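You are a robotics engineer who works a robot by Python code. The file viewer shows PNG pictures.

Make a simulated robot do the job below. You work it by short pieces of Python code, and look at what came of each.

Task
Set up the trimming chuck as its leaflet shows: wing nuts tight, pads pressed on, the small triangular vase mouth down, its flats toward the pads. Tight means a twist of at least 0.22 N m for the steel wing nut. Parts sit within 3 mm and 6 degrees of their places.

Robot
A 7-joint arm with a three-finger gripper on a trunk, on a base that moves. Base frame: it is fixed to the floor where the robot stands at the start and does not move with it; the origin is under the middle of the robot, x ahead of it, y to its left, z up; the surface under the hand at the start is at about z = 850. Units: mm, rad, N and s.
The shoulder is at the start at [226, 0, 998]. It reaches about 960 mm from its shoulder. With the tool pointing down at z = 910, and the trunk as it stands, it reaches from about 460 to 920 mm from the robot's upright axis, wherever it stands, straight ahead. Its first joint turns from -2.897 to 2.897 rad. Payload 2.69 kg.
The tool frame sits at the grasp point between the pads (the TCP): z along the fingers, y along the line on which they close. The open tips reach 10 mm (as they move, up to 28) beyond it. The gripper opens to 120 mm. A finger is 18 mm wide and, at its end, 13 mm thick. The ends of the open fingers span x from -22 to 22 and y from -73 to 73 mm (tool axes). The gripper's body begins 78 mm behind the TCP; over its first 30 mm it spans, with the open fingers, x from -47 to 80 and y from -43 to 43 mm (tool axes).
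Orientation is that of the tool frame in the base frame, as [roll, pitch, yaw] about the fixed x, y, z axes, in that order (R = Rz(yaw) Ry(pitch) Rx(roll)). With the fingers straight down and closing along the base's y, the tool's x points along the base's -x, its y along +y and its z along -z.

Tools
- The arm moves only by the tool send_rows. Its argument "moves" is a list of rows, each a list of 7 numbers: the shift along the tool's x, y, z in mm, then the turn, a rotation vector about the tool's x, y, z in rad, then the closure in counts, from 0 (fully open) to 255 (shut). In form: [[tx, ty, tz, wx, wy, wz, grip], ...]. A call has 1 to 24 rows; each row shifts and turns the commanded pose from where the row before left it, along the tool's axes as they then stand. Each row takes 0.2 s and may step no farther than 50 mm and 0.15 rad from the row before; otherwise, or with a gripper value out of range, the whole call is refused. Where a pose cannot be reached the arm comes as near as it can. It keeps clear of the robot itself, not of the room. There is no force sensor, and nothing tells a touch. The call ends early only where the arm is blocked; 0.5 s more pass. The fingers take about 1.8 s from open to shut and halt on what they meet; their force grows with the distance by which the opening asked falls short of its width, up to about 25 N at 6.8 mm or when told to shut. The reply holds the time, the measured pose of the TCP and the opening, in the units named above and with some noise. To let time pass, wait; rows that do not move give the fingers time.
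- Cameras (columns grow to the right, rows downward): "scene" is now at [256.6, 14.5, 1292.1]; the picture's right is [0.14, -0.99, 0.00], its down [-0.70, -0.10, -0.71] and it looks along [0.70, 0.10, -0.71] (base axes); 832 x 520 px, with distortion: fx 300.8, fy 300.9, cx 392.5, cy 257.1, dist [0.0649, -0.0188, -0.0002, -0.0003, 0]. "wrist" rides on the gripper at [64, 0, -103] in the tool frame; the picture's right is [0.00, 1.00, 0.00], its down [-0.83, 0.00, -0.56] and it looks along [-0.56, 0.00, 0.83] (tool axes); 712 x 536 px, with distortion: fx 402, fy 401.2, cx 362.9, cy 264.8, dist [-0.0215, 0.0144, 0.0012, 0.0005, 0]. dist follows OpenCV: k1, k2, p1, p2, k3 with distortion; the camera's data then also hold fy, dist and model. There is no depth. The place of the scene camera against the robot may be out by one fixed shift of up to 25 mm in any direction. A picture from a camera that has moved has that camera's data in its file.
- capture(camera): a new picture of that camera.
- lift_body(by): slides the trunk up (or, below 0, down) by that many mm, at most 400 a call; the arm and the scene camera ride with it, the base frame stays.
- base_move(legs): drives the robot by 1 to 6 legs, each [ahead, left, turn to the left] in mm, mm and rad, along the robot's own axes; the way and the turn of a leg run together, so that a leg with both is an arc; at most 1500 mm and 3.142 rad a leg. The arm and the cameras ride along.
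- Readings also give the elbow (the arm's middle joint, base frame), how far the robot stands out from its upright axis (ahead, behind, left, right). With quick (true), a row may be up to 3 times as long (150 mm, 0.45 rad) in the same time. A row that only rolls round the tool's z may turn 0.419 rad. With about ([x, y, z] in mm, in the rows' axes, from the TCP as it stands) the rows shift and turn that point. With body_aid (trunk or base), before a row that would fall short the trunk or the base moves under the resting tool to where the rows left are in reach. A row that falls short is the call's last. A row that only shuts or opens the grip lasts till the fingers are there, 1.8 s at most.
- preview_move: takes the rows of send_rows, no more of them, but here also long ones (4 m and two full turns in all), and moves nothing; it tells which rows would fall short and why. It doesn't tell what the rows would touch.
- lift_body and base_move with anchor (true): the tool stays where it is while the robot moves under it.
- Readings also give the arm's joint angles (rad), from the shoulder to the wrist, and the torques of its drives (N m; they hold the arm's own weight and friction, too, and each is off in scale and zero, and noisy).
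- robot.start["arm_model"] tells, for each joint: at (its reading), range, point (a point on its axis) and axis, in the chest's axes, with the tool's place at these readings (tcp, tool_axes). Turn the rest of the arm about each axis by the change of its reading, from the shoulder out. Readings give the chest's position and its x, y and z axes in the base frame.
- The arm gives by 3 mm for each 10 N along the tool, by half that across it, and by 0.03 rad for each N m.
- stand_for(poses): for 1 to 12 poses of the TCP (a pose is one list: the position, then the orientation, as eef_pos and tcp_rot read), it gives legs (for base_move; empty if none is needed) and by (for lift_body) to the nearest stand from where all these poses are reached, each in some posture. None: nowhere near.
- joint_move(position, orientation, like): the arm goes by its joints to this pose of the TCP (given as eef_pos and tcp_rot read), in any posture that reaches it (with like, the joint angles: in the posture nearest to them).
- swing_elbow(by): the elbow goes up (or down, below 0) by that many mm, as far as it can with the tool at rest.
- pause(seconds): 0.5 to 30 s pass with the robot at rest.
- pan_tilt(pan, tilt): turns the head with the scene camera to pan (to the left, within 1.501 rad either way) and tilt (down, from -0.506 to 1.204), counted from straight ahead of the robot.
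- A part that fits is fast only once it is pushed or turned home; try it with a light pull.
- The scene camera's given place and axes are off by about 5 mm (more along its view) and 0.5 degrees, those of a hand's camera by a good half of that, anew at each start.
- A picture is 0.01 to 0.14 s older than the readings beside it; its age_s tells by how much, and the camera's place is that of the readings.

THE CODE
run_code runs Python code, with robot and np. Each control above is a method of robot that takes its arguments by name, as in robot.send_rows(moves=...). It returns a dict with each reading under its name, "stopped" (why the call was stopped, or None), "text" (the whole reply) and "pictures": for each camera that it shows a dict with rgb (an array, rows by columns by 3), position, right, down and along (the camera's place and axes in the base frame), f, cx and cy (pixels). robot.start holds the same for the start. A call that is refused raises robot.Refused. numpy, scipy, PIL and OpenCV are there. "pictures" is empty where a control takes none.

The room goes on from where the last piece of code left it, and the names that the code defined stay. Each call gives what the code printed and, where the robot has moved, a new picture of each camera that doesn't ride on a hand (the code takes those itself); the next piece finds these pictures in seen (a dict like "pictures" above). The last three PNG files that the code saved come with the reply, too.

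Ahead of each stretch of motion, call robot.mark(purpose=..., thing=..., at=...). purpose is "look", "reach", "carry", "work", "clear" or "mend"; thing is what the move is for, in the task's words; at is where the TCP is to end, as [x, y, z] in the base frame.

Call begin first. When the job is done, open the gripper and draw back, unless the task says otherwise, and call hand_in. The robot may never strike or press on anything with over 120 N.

Request:
begin()

```text
The code runs in /workdir/runs/start0.
clock: 0.0
eef_pos: [568.8, 73.0, 1126.2]
tcp_rot: [3.142, 0.0, 3.141]
gripper_width: 119.9
joint angles: [0.88, 2.065, -0.908, 1.791, -0.874, 2.011, -1.894]
joint torques: [-0.32, 11.37, 7.46, -5.71, -0.01, -0.1, 0.01]
elbow: [442.0, -219.1, 1188.5]
trunk travel left (down, up): [-575.0, 38.0]
robot x, y, heading: [0.7, -1.6, 0.0]
stands out: [616.0, 306.0, 306.0, 306.0]
chest position: [126.0, 0.1, 998.2]
chest axes: [[1.0, 0.0, 0.0], [0.0, 1.0, 0.0], [0.0, 0.0, 1.0]]
head pan, tilt: [0.143, 0.784]
at 0 s; pictures: scene
```

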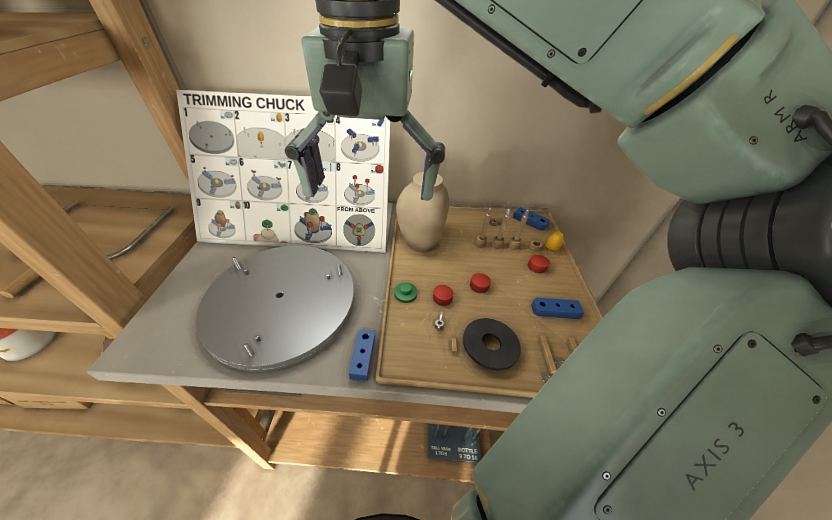

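```python
from PIL import Image
import cv2, json
print(robot.start.keys())
for k,v in robot.start.items():
    if k not in('pictures',): print(k, str(v)[:2500])
r=robot.capture(camera='scene'); ps=r['pictures']['scene']
print({k:v for k,v in ps.items() if k!='rgb'})
r=robot.capture(camera='wrist'); pw=r['pictures']['wrist']
print({k:v for k,v in pw.items() if k!='rgb'})
Image.fromarray(pw['rgb']).save('w.png')
im=Image.fromarray(ps['rgb']); im.crop((170,80,400,260)).resize((1380,1080),Image.LANCZOS).save('leaf.png')
im.crop((370,160,630,410)).resize((1300,1250),Image.LANCZOS).save('tray.png')
```

```text
dict_keys(['stopped', 'text', 'clock', 'eef_pos', 'tcp_rot', 'gripper_width', 'joint angles', 'joint torques', 'elbow', 'trunk travel left (down, up)', 'robot x, y, heading', 'stands out', 'chest position', 'chest axes', 'head pan, tilt', 'pictures', 'arm_model'])
stopped None
text clock: 0.0
eef_pos: [568.8, 73.0, 1126.2]
tcp_rot: [3.142, 0.0, 3.141]
gripper_width: 119.9
joint angles: [0.88, 2.065, -0.908, 1.791, -0.874, 2.011, -1.894]
joint torques: [-0.32, 11.37, 7.46, -5.71, -0.01, -0.1, 0.01]
elbow: [442.0, -219.1, 1188.5]
trunk travel left (down, up): [-575.0, 38.0]
robot x, y, heading: [0.7, -1.6, 0.0]
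stands out: [616.0, 306.0, 306.0, 306.0]
chest position: [126.0, 0.1, 998.2]
chest axes: [[1.0, 0.0, 0.0], [0.0, 1.0, 0.0], [0.0, 0.0, 1.0]]
head pan, tilt: [0.143, 0.784]
clock 0.0
eef_pos [568.8, 73.0, 1126.2]
tcp_rot [3.142, 0.0, 3.141]
gripper_width 119.9
joint angles [0.88, 2.065, -0.908, 1.791, -0.874, 2.011, -1.894]
joint torques [-0.32, 11.37, 7.46, -5.71, -0.01, -0.1, 0.01]
elbow [442.0, -219.1, 1188.5]
trunk travel left (down, up) [-575.0, 38.0]
robot x, y, heading [0.7, -1.6, 0.0]
stands out [616.0, 306.0, 306.0, 306.0]
chest position [126.0, 0.1, 998.2]
chest axes [[1.0, 0.0, 0.0], [0.0, 1.0, 0.0], [0.0, 0.0, 1.0]]
head pan, tilt [0.143, 0.784]
arm_model {'at': [0.87877, 2.06385, -0.90722, 1.79141, -0.87441, 2.00992, -1.89438], 'range': [[-2.86234, 2.86234], [-1.15192, 2.16421], [-2.56563, 2.56563], [0.03491, 2.56563], [-2.86234, 2.86234], [-2.00713, 2.00713], [-3.00197, 3.00197]], 'point': [[100.0, 0.0, 100.0], [100.0, 0.0, 0.0], [160.7, -73.3, 51.1], [317.2, -218.5, 189.5], [372.9, -137.4, 259.1], [443.2, 72.6, 363.3], [443.3, 72.6, 293.3]], 'axis': [[0.0, 0.0, -1.0], [-0.77, -0.6381, 0.0], [0.5621, -0.6783, 0.4733], [-0.7122, -0.1059, 0.694], [0.2874, 0.8579, 0.4259], [-0.9482, 0.3178, -0.0003], [0.0005, 0.0006, -1.0]], 'slides': [False, False, False, False, False, False, False], 'tcp': [443.4, 72.7, 127.9], 'tool_axes': [[-1.0, -0.0003, -0.0005], [-0.0003, 1.0, 0.0006], [0.0005, 0.0006, -1.0]]}
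{'position': array([ 256.6,   14.5, 1292.1]), 'right': array([ 0.1422, -0.9898,  0.    ]), 'down': array([-0.6982, -0.1003, -0.7088]), 'along': array([ 0.7016,  0.1008, -0.7054]), 'f': 300.8, 'cx': 392.5, 'cy': 257.1, 'fy': 300.9, 'dist': array([ 0.0649, -0.0188, -0.0002, -0.0003,  0.    ]), 'model': 'radial', 'age_s': 0.033}
{'position': array([ 504. ,   72.3, 1227.6]), 'right': array([-4.2e-03,  1.0e+00, -1.0e-04]), 'down': array([0.8306, 0.0035, 0.5569]), 'along': array([ 0.5568,  0.0023, -0.8306]), 'f': 402.0, 'cx': 362.9, 'cy': 264.8, 'fy': 401.2, 'dist': array([-0.0215,  0.0144,  0.0012,  0.0005,  0.    ]), 'model': 'radial', 'age_s': 0.033}
at 0 s; pictures: w.png, leaf.png, tray.png
```

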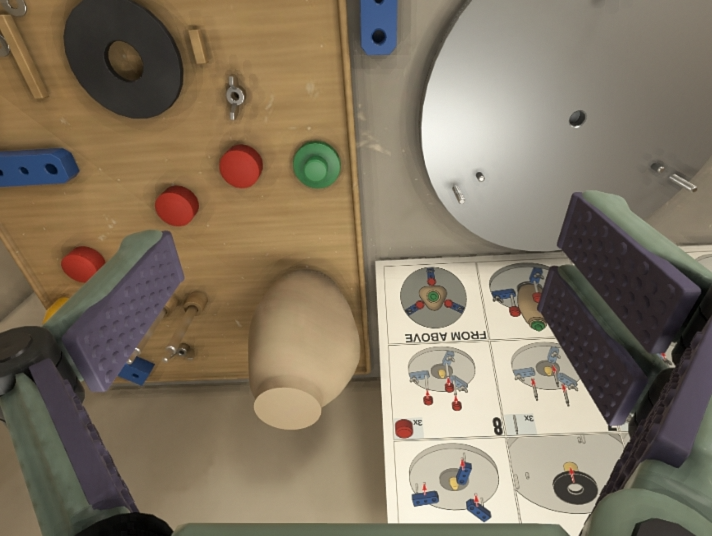

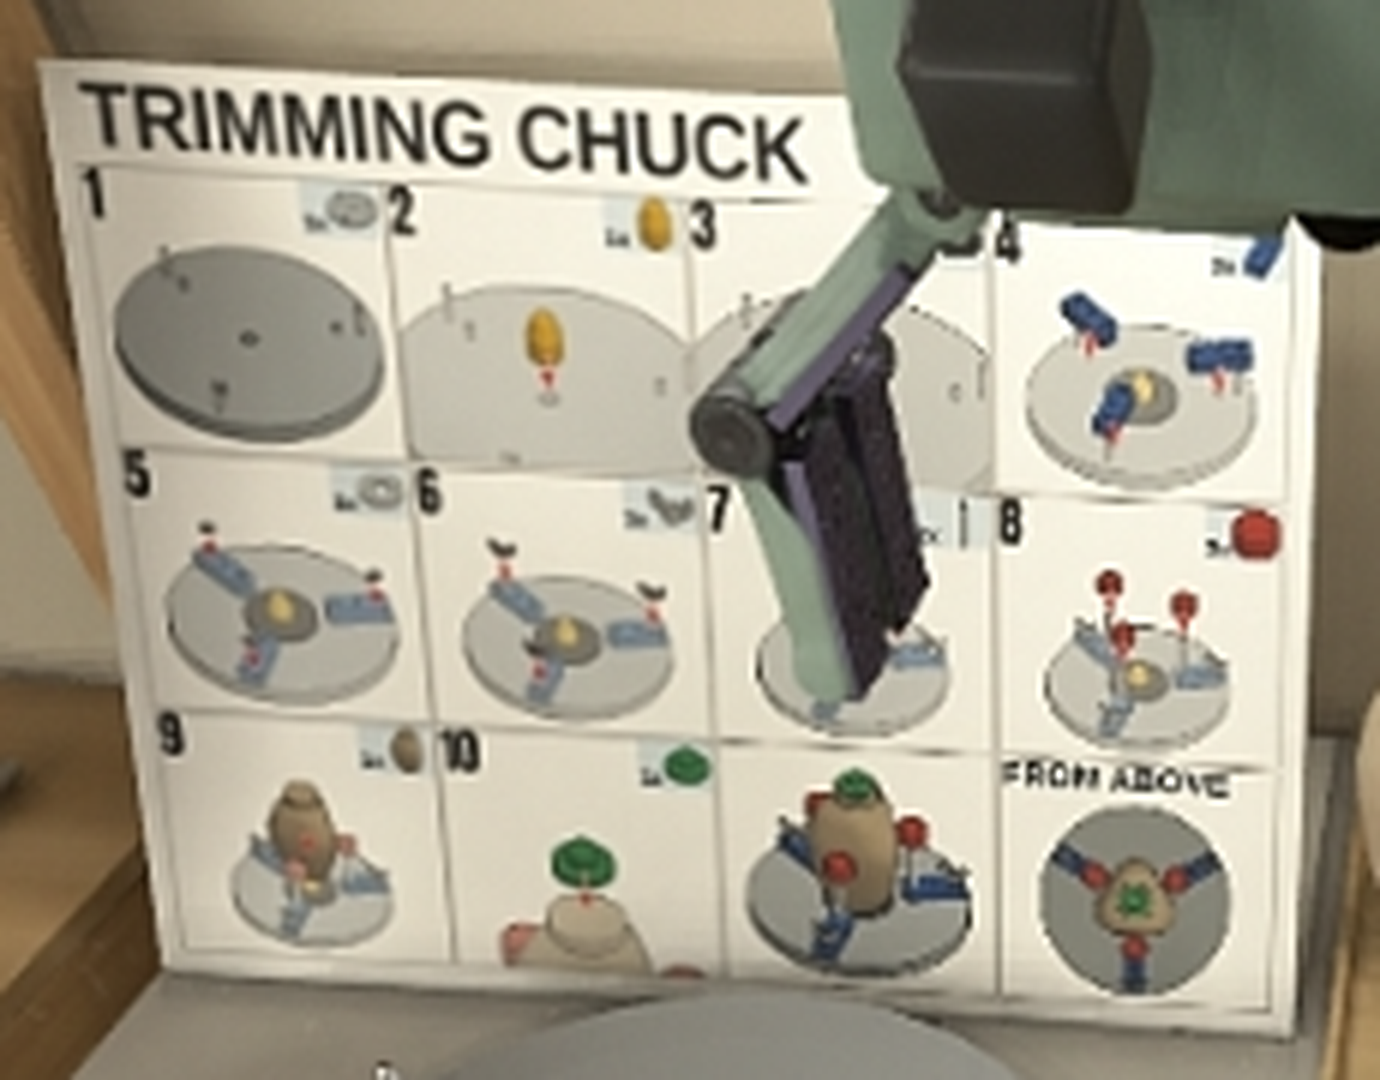

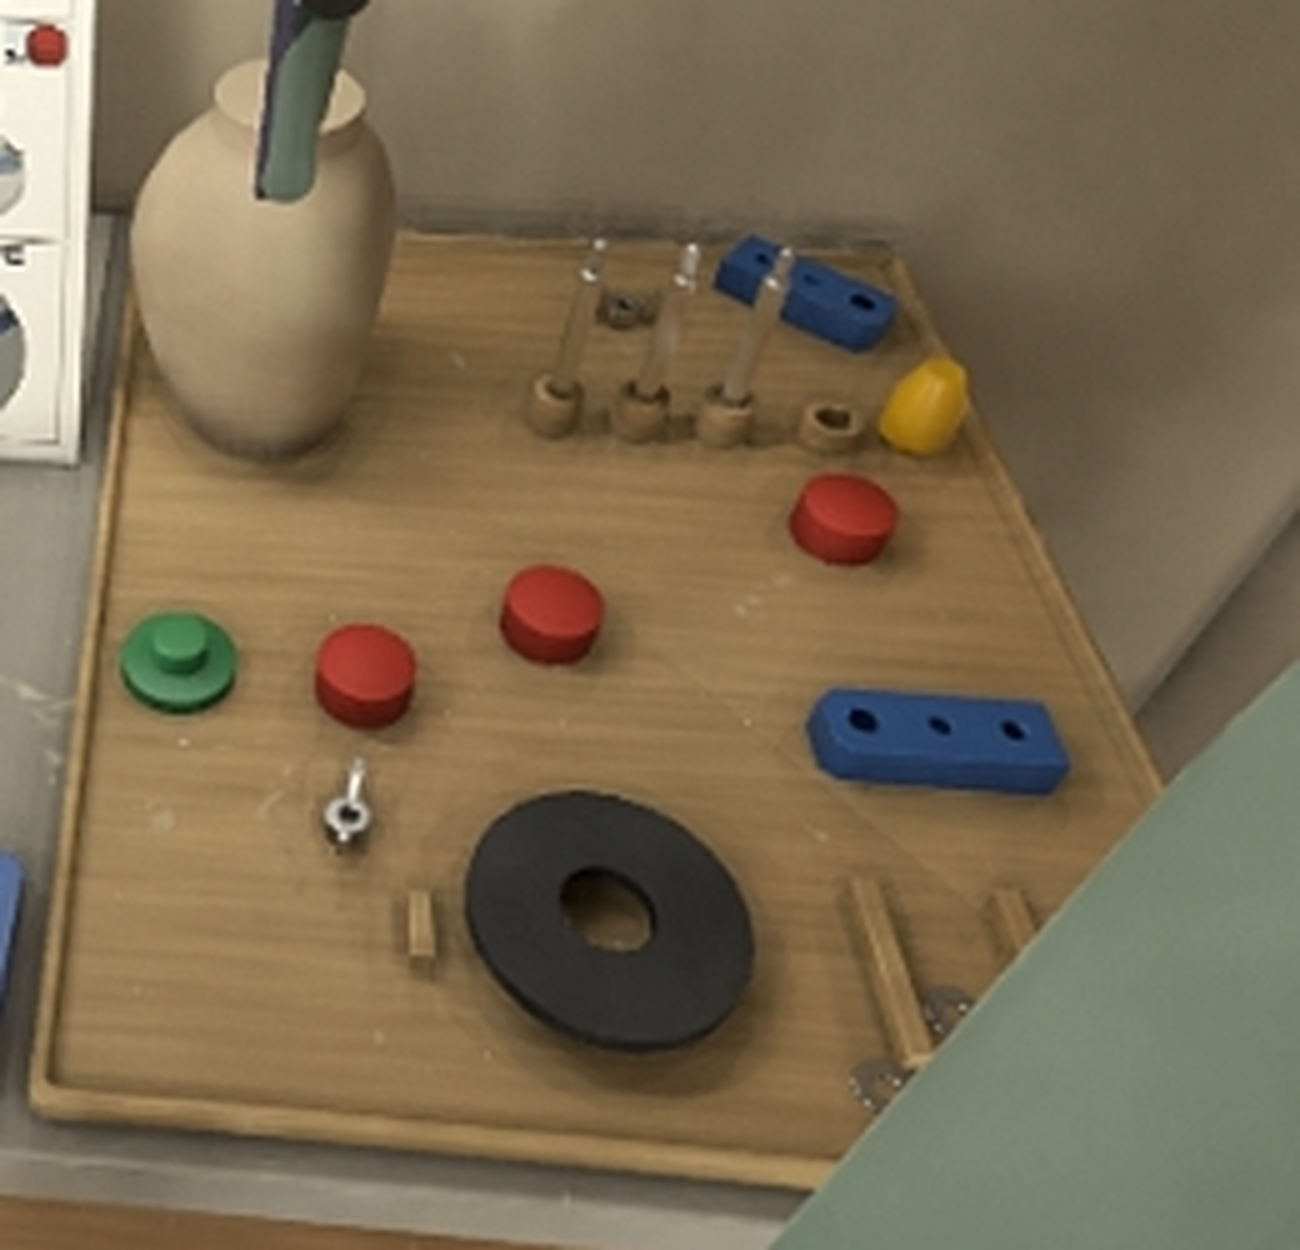

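```python
import time
def snap(cam,n=1):
    acc=None
    for i in range(n):
        r=robot.capture(camera=cam); p=r['pictures'][cam]
        acc=p['rgb'].astype(float) if acc is None else acc+p['rgb']
    p=dict(p); p['rgb']=(acc/n+.5).astype(np.uint8); p['read']={k:v for k,v in r.items() if k not in('pictures','text')}
    return p
def crop(p,box,s,name,rot=0):
    im=Image.fromarray(p['rgb'] if isinstance(p,dict) else p).crop(box); im=im.resize((int(im.width*s),int(im.height*s)),Image.BICUBIC)
    if rot: im=im.rotate(rot,expand=True)
    im.save(name)
S0=snap('scene',6); W0=snap('wrist',6)
print(S0['read'])
crop(W0,(370,240,712,536),4,'a.png',180)
crop(W0,(0,0,380,440),3,'b.png',180)
crop(S0,(180,230,400,400),6,'c.png')
```

```text
{'stopped': None, 'taken': ''}
at 0 s; pictures: a.png, b.png, c.png
```

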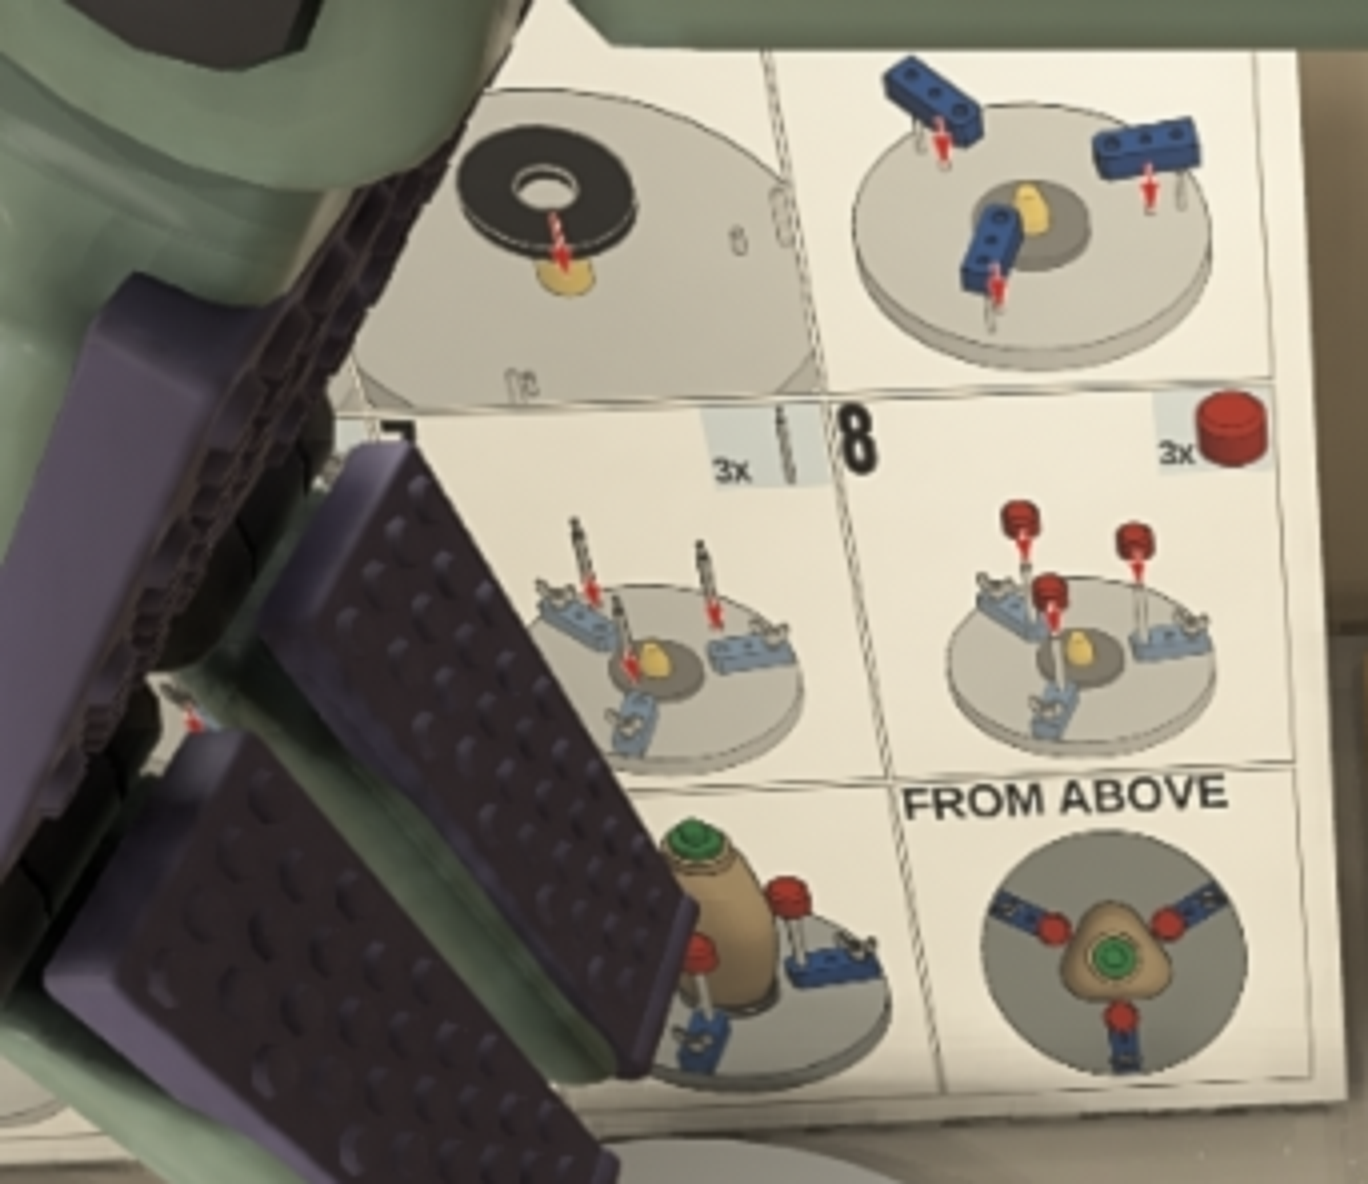

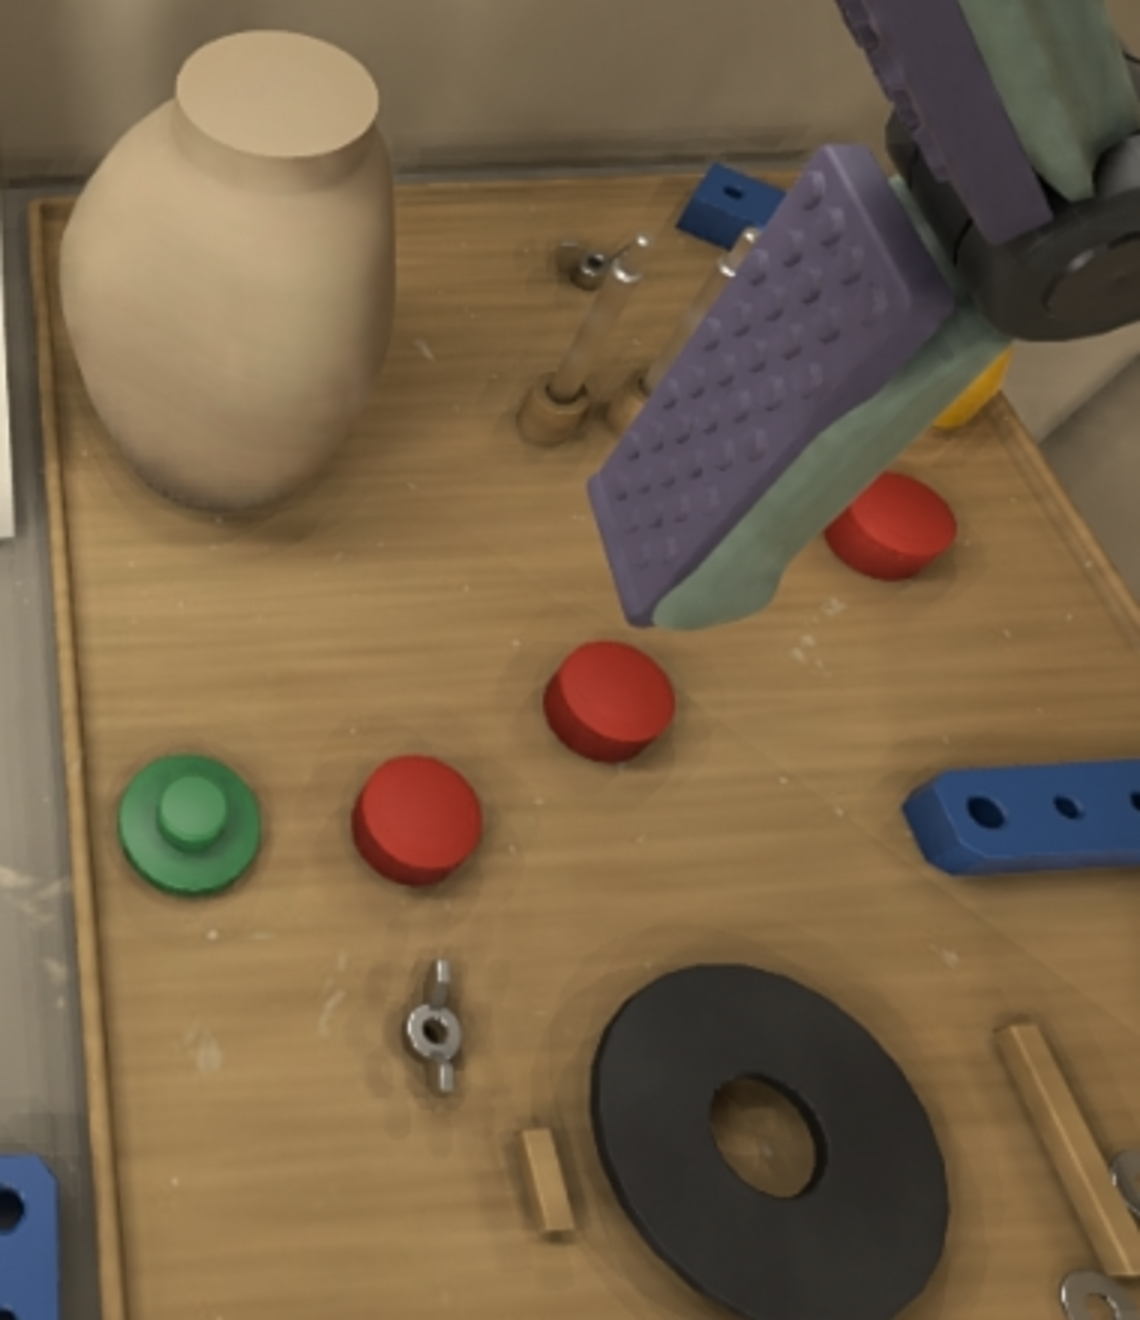

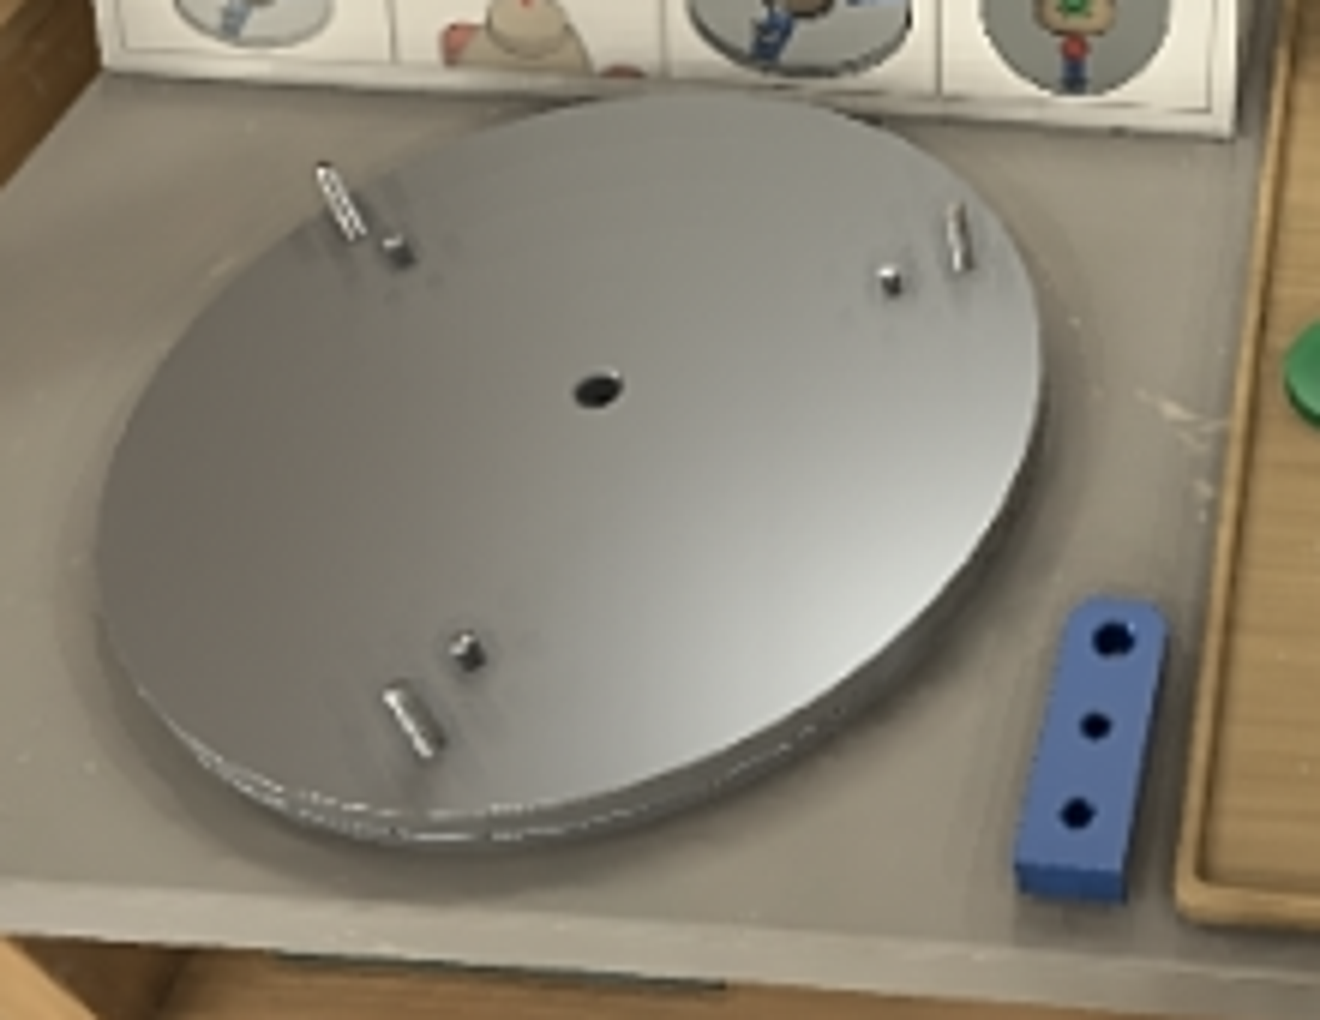

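```python
from scipy.spatial.transform import Rotation as Rot
from scipy.optimize import least_squares
np.set_printoptions(precision=2,suppress=True,linewidth=160)
def Kof(p): return np.array([[p['f'],0,p['cx']],[0,p['fy'],p['cy']],[0,0,1.]])
def Rof(p):
    M=np.array([p['right'],p['down'],p['along']]).T
    U,_,Vt=np.linalg.svd(M); return U@Vt
def ray(p,uv):
    n=cv2.undistortPointsIter(np.array(uv,float).reshape(-1,1,2),Kof(p),np.array(p['dist']),None,None,(3,50,1e-9)).reshape(-1,2)
    d=np.c_[n,np.ones(len(n))]@Rof(p).T
    d/=np.linalg.norm(d,axis=1)[:,None]
    return d[0] if np.ndim(uv)==1 else d
def onz(p,uv,z):
    d=ray(p,uv); o=np.array(p['position'])
    return o+d*((z-o[2])/d[...,2:3])
def proj(p,X):
    X=np.array(X,float); Y=(X.reshape(-1,3)-p['position'])@Rof(p)
    uv=cv2.projectPoints(Y,np.zeros(3),np.zeros(3),Kof(p),np.array(p['dist']))[0].reshape(-1,2)
    return uv[0] if X.ndim==1 else uv
def tri(obs):
    A=np.zeros((3,3));b=np.zeros(3)
    for p,uv in obs:
        d=ray(p,uv);M=np.eye(3)-np.outer(d,d);A+=M;b+=M@p['position']
    X=np.linalg.solve(A,b)
    return X,[np.round(proj(p,X)-uv,1) for p,uv in obs]
pts={'hole':((279.7,295),(577.2,118.3)),'pinR':((328.2,275.5),(480,176)),'green':((405.7,289),(316,169.5)),'red1':((443,292.5),(240.5,166.5)),'red2':((480.5,280.5),(176,205.5)),
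'nut1':((439.5,323),(235,96)),'vasetop':((428,179),(287.5,408.5)),'slidhole':((365.4,336.4),(378.8,36.8)),'ringhole':((491.5,342),(124.5,59.5))}
for k,(a,b) in pts.items(): print(k,tri([(S0,a),(W0,b)]), onz(W0,b,860), onz(S0,a,860))
crop(W0,(400,0,712,260),4,'a.png',180)
crop(S0,(500,190,620,400),6,'b.png')
crop(S0,(170,80,400,260),6,'c.png')
```

```text
hole (array([607.85, 298.23, 795.27]), [array([0.7, 0.2]), array([1.5, 0. ])]) [592.3  263.09 860.  ] [562.33 262.64 860.  ]
pinR (array([669.09, 209.11, 801.22]), [array([2.6, 0.2]), array([ 5.2, -0.6])]) [646.95 185.38 860.  ] [619.52 190.88 860.  ]
green (array([654.36,  33.07, 810.48]), [array([ 5.3, -1.9]), array([ 9.8, -4.8])]) [641.22  28.22 860.  ] [607.54  40.39 860.  ]
red1 (array([642.65, -41.08, 829.94]), [array([ 5.6, -2.9]), array([10.4, -6.3])]) [638.36 -43.31 860.  ] [609.19 -27.55 860.  ]
red2 (array([ 680.7 , -113.34,  837.66]), [array([ 5.4, -4. ]), array([10.2, -7.8])]) [ 679.12 -115.11  860.  ] [648.2  -96.32 860.  ]
nut1 (array([577.  , -37.58, 821.26]), [array([ 6.2, -2.8]), array([11.5, -6.2])]) [575.09 -37.83 860.  ] [543.74 -23.23 860.  ]
vasetop (array([808.69,  12.98, 986.56]), [array([ 4.7, -6.7]), array([  9.7, -15.2])]) [1002.7   -35.26  860.  ] [999.91  23.15 860.  ]
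slidhole (array([530.95,  94.51, 812.56]), [array([ 4.6, -0.6]), array([ 8.7, -2.9])]) [529.93  85.07 860.  ] [501.77  93.63 860.  ]
ringhole (array([ 543.07, -122.45,  838.82]), [array([ 6.8, -3.9]), array([13.1, -7.6])]) [ 546.57 -124.42  860.  ] [ 521.16 -104.85  860.  ]
at 0 s; pictures: a.png, b.png, c.png
```

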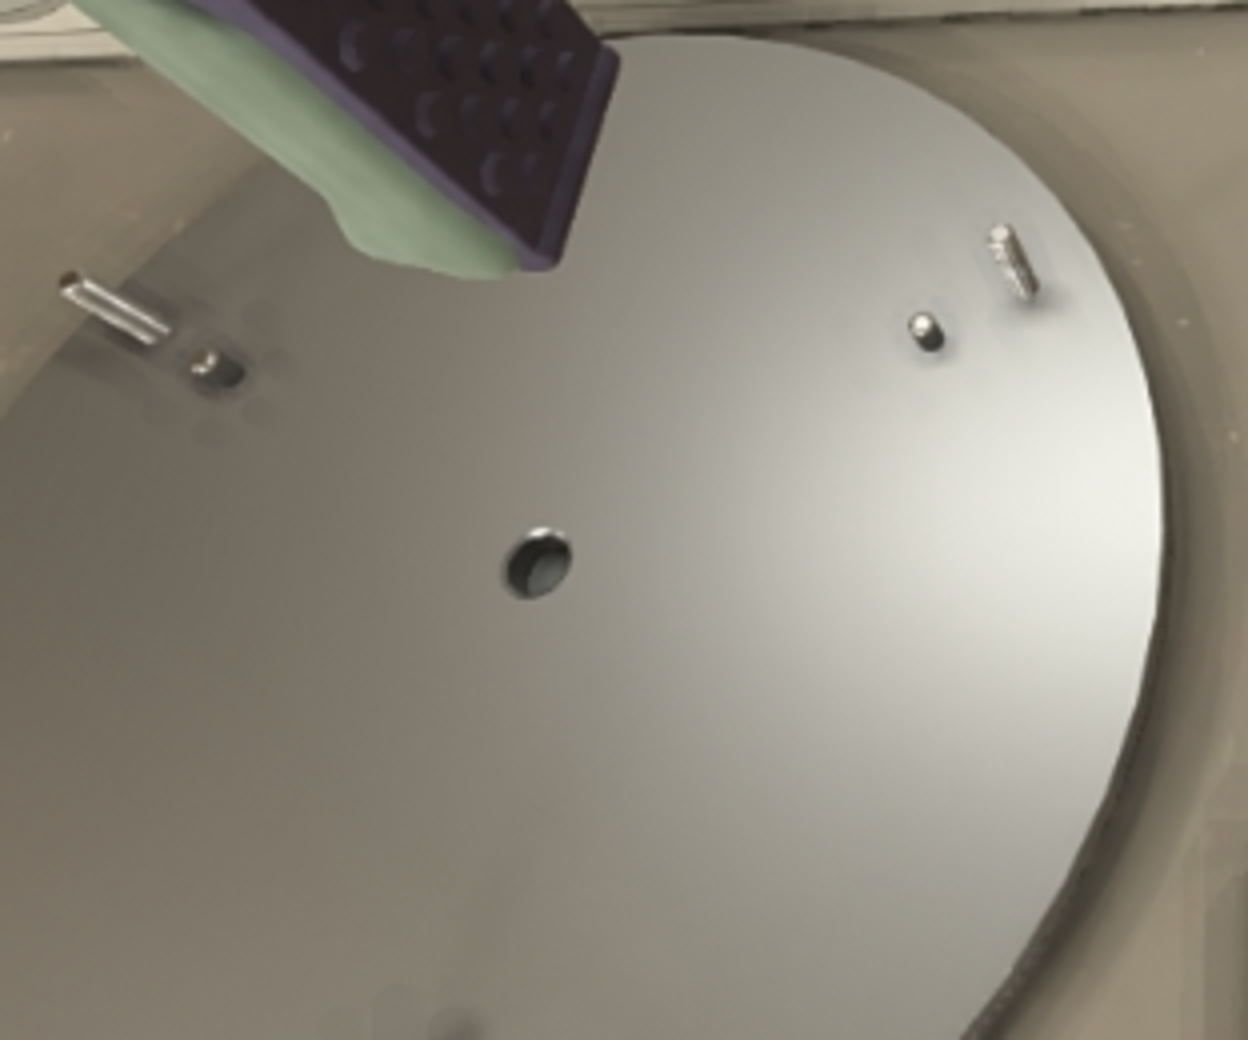

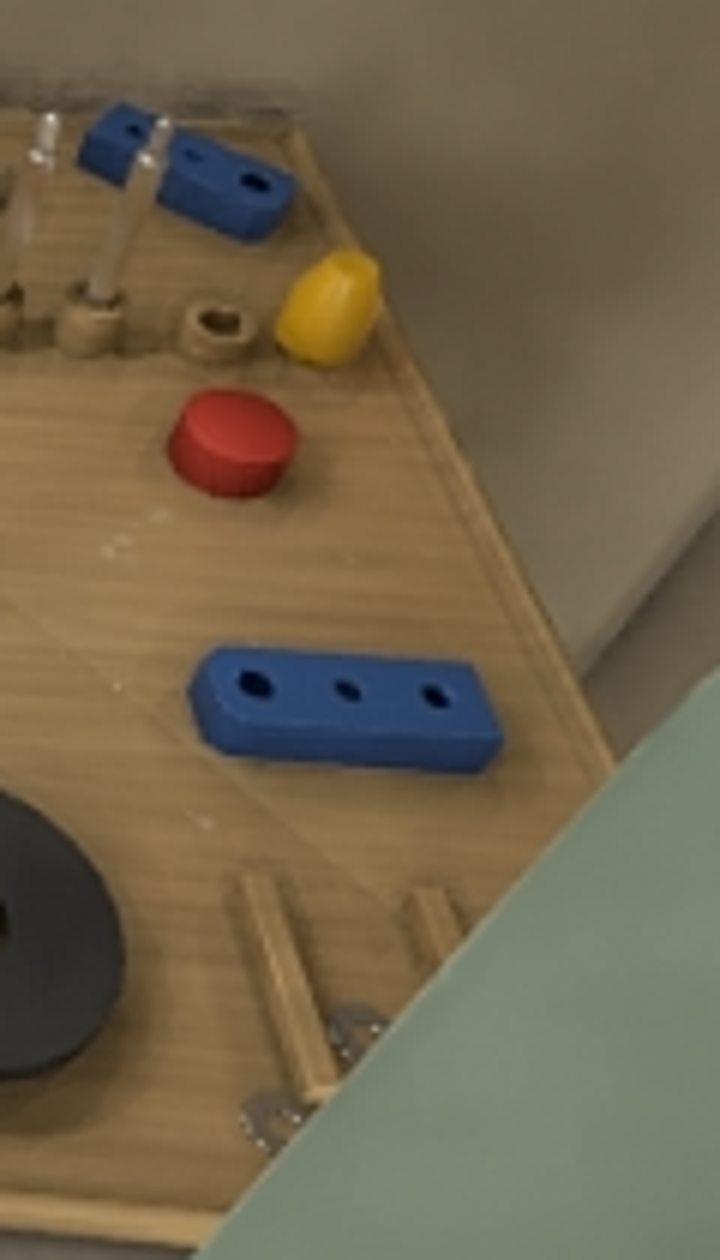

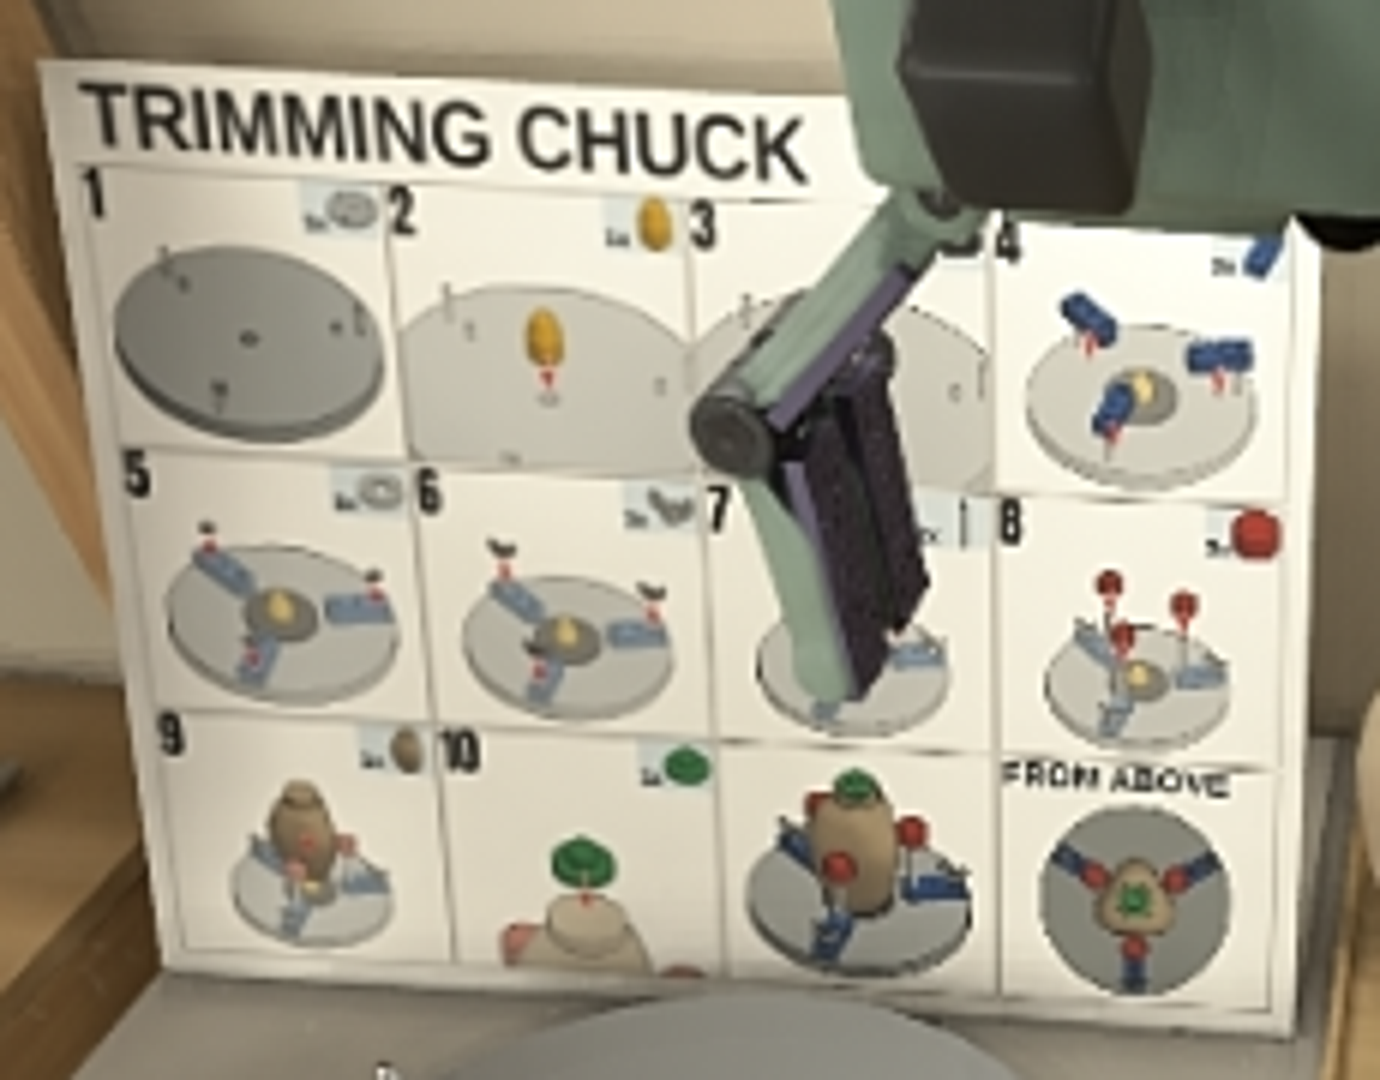

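```python
pts={'hole':((279.7,295),(577.2,118.3),868),'pinR':((328.2,275.5),(480.3,176.5),875),'green':((405.7,289),(316,169.5),873),'red1':((443,292.5),(240.5,166.5),874),'red2':((480.5,280.5),(176,205.5),874),
'nut1':((439.5,323),(235,96),865),'vasetop':((428,179),(287.5,408.5),None),'slidhole':((365.4,336.4),(378.8,36.8),868),'ringhole':((491.5,342),(124.5,59.5),None),
'pinL':((246,271.5),(659,167.5),875),'sl2hole':((542.5,304),(51.5,169.5),872),'traycorner':((397,206),(370,372),858)}
def adj(p,x):
    q=dict(p); R=Rot.from_rotvec(x[3:6]).as_matrix()@Rof(p)
    q['position']=p['position']+x[:3]; q['right'],q['down'],q['along']=R.T
    return q
def res(x):
    q=adj(S0,x); out=[]
    for k,(a,b,z) in pts.items():
        X,e=tri([(q,a),(W0,b)])
        out+=list(proj(q,X)-a)+list(proj(W0,X)-b)
        if z: out.append((X[2]-z)/6)
    return np.r_[out,x[:3]/20,x[3:]/0.009]
s=least_squares(res,np.zeros(6),x_scale=[10,10,10,.01,.01,.01]); print(s.x[:3],np.degrees(s.x[3:]),s.cost)
S0c=adj(S0,s.x)
for k,(a,b,z) in pts.items(): print(k,tri([(S0c,a),(W0,b)]))
for k,(uv,z) in {'cone':((553.5,245),865),'conetop':((559,234),905),'sock':((536,243.5),865),'rod1':((481,237),875),'rod3':((515.5,239.5),875),'slid3':((532,216),872),'red3':((539,261.5),874),'trayBR':((549,210),858),'wash':((546,377),856),'leafBL':((197,242),850),'leafBR':((385,252),850),'studL':((239.5,269.5),868),'studN':((251.5,355),868),'studR':((340,274.5),868)}.items(): print(k,onz(S0c,uv,z))
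```

```text
[ 12.44 -11.68  16.4 ] [ 0.02 -0.87  0.06] 5.764050158666662
hole (array([590.24, 258.71, 868.57]), [array([0., 0.]), array([ 0.1, -0. ])])
pinR (array([639.21, 179.72, 881.  ]), [array([0.2, 0. ]), array([ 0.5, -0.1])])
green (array([637.84,  29.66, 868.53]), [array([ 0.2, -0.1]), array([ 0.4, -0.2])])
red1 (array([632.84, -38.83, 875.84]), [array([-0.3,  0.1]), array([-0.5,  0.3])])
red2 (array([ 672.28, -108.13,  875.9 ]), [array([-0.5,  0.3]), array([-1. ,  0.7])])
nut1 (array([574.05, -36.13, 864.63]), [array([ 0.2, -0.1]), array([ 0.3, -0.2])])
vasetop (array([ 794.57,    9.59, 1013.51]), [array([-0.,  0.]), array([-0.1,  0.1])])
slidhole (array([529.52,  85.02, 865.2 ]), [array([ 0.1, -0. ]), array([ 0.2, -0.1])])
ringhole (array([ 545.27, -118.13,  872.25]), [array([-0.1,  0.1]), array([-0.3,  0.2])])
pinL (array([631.18, 342.13, 876.21]), [array([-0.1, -0. ]), array([-0.2, -0. ])])
sl2hole (array([ 636.11, -214.12,  873.04]), [array([ 0.2, -0.2]), array([ 0.5, -0.4])])
traycorner (array([930.41,  84.68, 853.43]), [array([ 0.4, -0.2]), array([ 0.7, -0.5])])
cone [ 812.2  -274.18  865.  ]
conetop [ 800.3  -267.93  905.  ]
sock [ 812.06 -238.27  865.  ]
rod1 [ 805.42 -118.66  875.  ]
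rod3 [ 807.31 -191.95  875.  ]
slid3 [ 905.47 -244.01  872.  ]
red3 [ 744.79 -228.71  874.  ]
trayBR [ 957.71 -297.93  858.  ]
wash [ 508.63 -197.62  856.  ]
leafBL [723.6 513.  850. ]
leafBR [752.9   88.93 850.  ]
studL [641.31 363.46 868.  ]
studN [472.18 252.73 868.  ]
studR [656.37 163.32 868.  ]
at 0 s; pictures: none, as the robot has not moved
```

```python
from scipy.spatial.transform import Slerp
R0=np.diag([-1.,1,-1])
def Rz(a): return Rot.from_euler('z',a).as_matrix()
def RY(deg): return Rz(np.radians(deg))@R0
def rpy2R(r): return Rot.from_euler('xyz',r).as_matrix()
ST={'p':np.array(robot.start['eef_pos'],float),'R':RY(0),'g':0,'last':robot.start}
LOG=[]
def gw(w): return int(np.clip(round(255*(1-w/120)),0,255))
def report(r,pr=True):
    ST['last']=r; p=np.array(r['eef_pos']); R=rpy2R(r['tcp_rot'])
    ST['mp']=p; ST['mR']=R
    dr=Rot.from_matrix(R@ST['R'].T).as_rotvec()
    LOG.append(dict(t=r['clock'],p=p,R=R,cp=ST['p'].copy(),cR=ST['R'].copy(),g=ST['g'],w=r['gripper_width'],q=np.array(r['joint angles']),tq=np.array(r['joint torques'])))
    if pr: print('t',r['clock'],'p',p,'err',p-ST['p'],'rot err deg',np.degrees(dr),'w',r['gripper_width'],'g',ST['g'],'\n   q',r['joint angles'],'tq',r['joint torques'],'stop',r['stopped'])
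def rows_from(poses):
    rows=[];p=ST['p'];R=ST['R']
    for (p2,R2,g) in poses:
        rows.append([float(v) for v in np.r_[R.T@(p2-p),Rot.from_matrix(R.T@R2).as_rotvec()]]+[int(round(g))]); p,R=p2,R2
    return rows
def send(poses,pr=True,**kw):
    n=len(poses); k=int(np.ceil(n/24)); r=None
    for ch in np.array_split(np.arange(n),k):
        ps=[poses[i] for i in ch]
        r=robot.send_rows(moves=rows_from(ps),**kw)
        ST['p'],ST['R'],ST['g']=np.array(ps[-1][0],float),ps[-1][1],int(round(ps[-1][2]))
        report(r,pr and (ch[-1]==n-1 or r['stopped'] is not None))
        if r['stopped']: print('STOPPED',r['text']); raise RuntimeError('stopped')
    return r
def plan(wps,v=46,w=0.14,acc=18,blend=40,vend=None,grows=None):
    """wps: list of (p,R or None,g or None); blended polyline, eased ends"""
    P=[ST['p']];Rs=[ST['R']];G=[ST['g']]
    for wp in wps:
        P.append(np.array(wp[0],float)); Rs.append(wp[1] if len(wp)>1 and wp[1] is not None else Rs[-1]); G.append(wp[2] if len(wp)>2 and wp[2] is not None else G[-1])
    P=np.array(P);n=len(P)-1
    ang=[Rot.from_matrix(Rs[i].T@Rs[i+1]).magnitude() for i in range(n)]
    L=np.array([max(np.linalg.norm(P[i+1]-P[i]),ang[i]*v/w,1e-3) for i in range(n)]); S=np.r_[0,np.cumsum(L)]
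    sl=Slerp(S,Rot.from_matrix(Rs))
    def lin(s): return np.array([np.interp(s,S,P[:,j]) for j in range(3)])
    def pos(s):
        for i in range(1,n):
            b=min(blend,L[i-1]/2,L[i]/2)
            if abs(s-S[i])<b:
                u=(s-S[i]+b)/(2*b); return (1-u)**2*lin(S[i]-b)+2*u*(1-u)*P[i]+u*u*lin(S[i]+b)
        return lin(s)
    T=S[-1];ae=vend or acc
    for N in range(1,400):
        st=np.array([min(v,acc*(i+1),ae*(N-i)) for i in range(N)],float)
        if st.sum()>=T: break
    ss=np.minimum(np.cumsum(st*T/st.sum()),T)
    return [(pos(s),sl(s).as_matrix(),np.interp(s,S,G)) for s in ss]
def move(wps,pr=True,**kw): return send(plan(wps,**kw),pr)
def pv(wps,**kw):
    ps=plan(wps,**kw); idx=np.unique(np.linspace(0,len(ps)-1,min(24,len(ps))).round().astype(int))
    r=robot.preview_move(moves=rows_from([ps[i] for i in idx])); print(len(ps),'rows;',r['text'])
def grip(g,pr=True): return send([(ST['p'],ST['R'],g)],pr)
def wsnap(n=3):
    p=snap('wrist',n); p['tp']=ST['mp'].copy(); p['tR']=ST['mR'].copy(); p['w']=ST['last']['gripper_width']; p['cp']=ST['p'].copy(); p['cR']=ST['R'].copy(); return p
report(robot.start); W0.update(tp=ST['mp'],tR=ST['mR'],w=119.9,cp=ST['p'].copy(),cR=ST['R'].copy())
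pv([((690,-170,1080),None,gw(80)),((800,-270,980),None,gw(60)),((806,-272,890),)])
robot.mark(purpose='reach',thing='yellow centring cone',at=[806,-272,895])
move([((690,-170,1075),None,gw(80))])
W1=wsnap(); S1=snap('scene',4)
crop(W1,(0,0,712,536),2,'a.png',180)
```

```text
t 0.0 p [ 568.8   73.  1126.2] err [0. 0. 0.] rot err deg [-0.02  0.   -0.03] w 119.9 g 0 
   q [0.88, 2.065, -0.908, 1.791, -0.874, 2.011, -1.894] tq [-0.32, 11.37, 7.46, -5.71, -0.01, -0.1, 0.01] stop None
14 rows; would fall short: row 11, 12 (row 11: joint 6, 7 at its end (1 is at the shoulder); short by 6.0 mm and 0.0 rad; another posture of the arm reaches the last pose; with body_aid the robot looks for a place from which the rows are in reach)
t 2.0 p [ 690.1 -170.7 1074.5] err [ 0.1 -0.7 -0.5] rot err deg [ 0.15 -0.06  0.21] w 79.5 g 85 
   q [1.148, 1.944, -1.14, 1.457, -1.208, 2.011, -2.67] tq [0.04, 16.29, 9.02, -2.96, -0.14, -0.14, 0.12] stop None
at 2 s; pictures: scene, a.png
```

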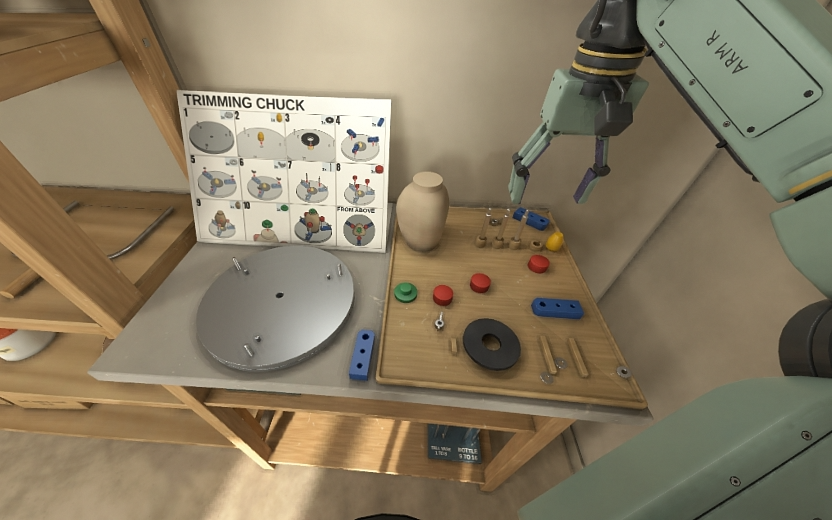

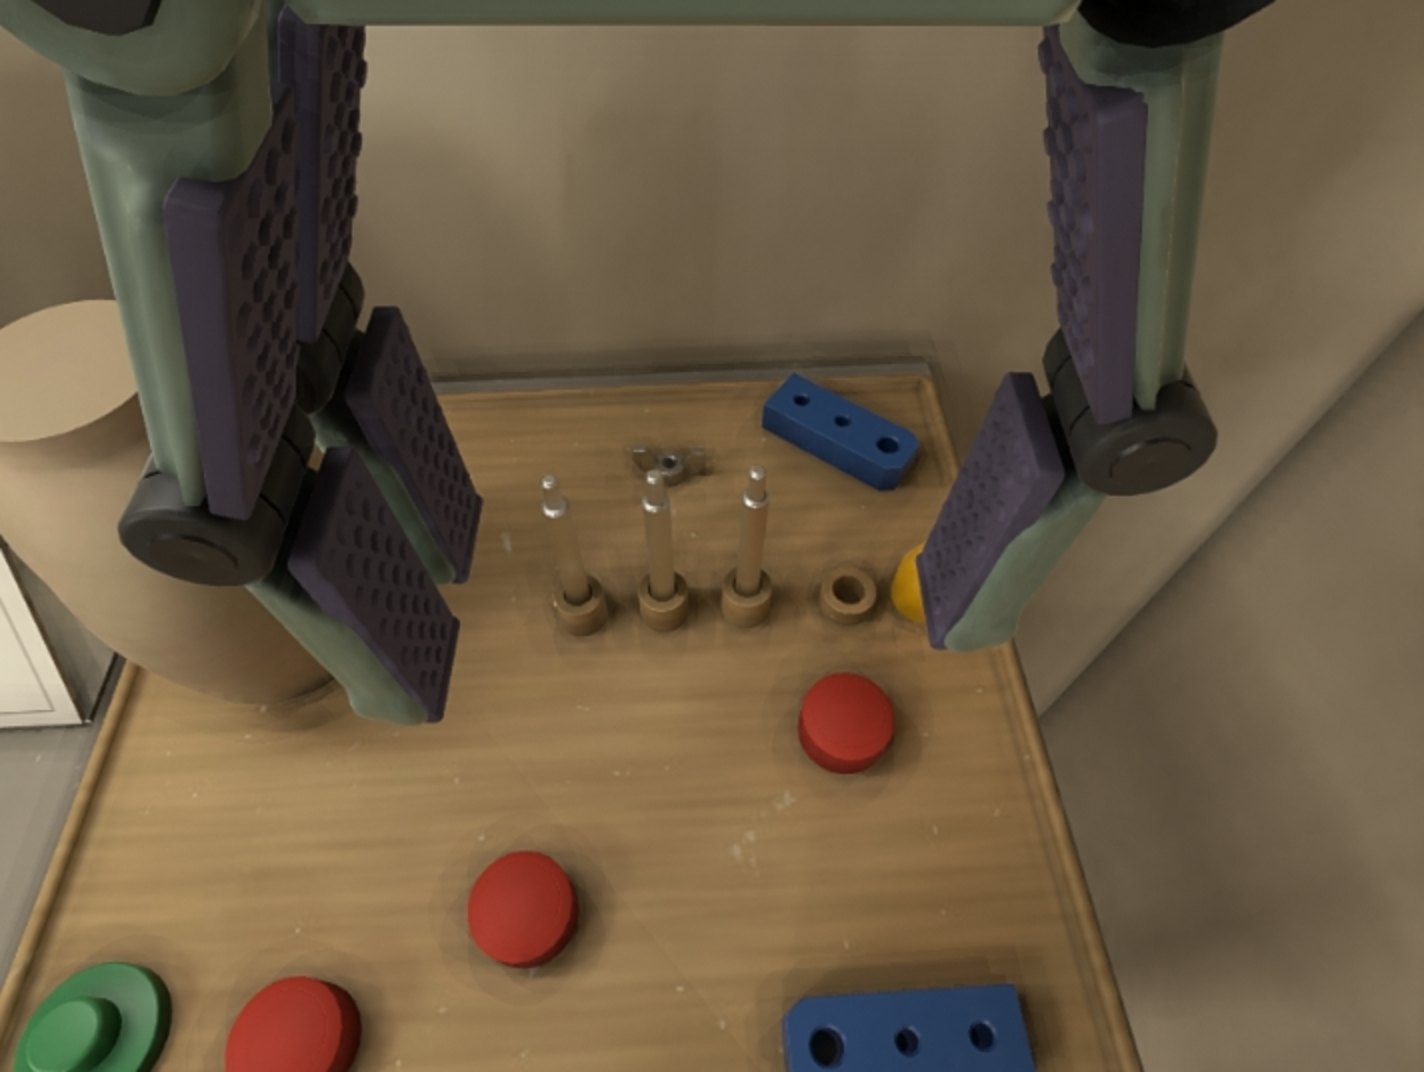

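```python
S1=snap('scene',8)
crop(S1,(170,80,400,260),6,'a.png')
crop(S1,(440,290,660,420),6,'b.png')
crop(W1,(200,190,480,380),5,'c.png',180)
```

```text
at 2 s; pictures: a.png, b.png, c.png
```

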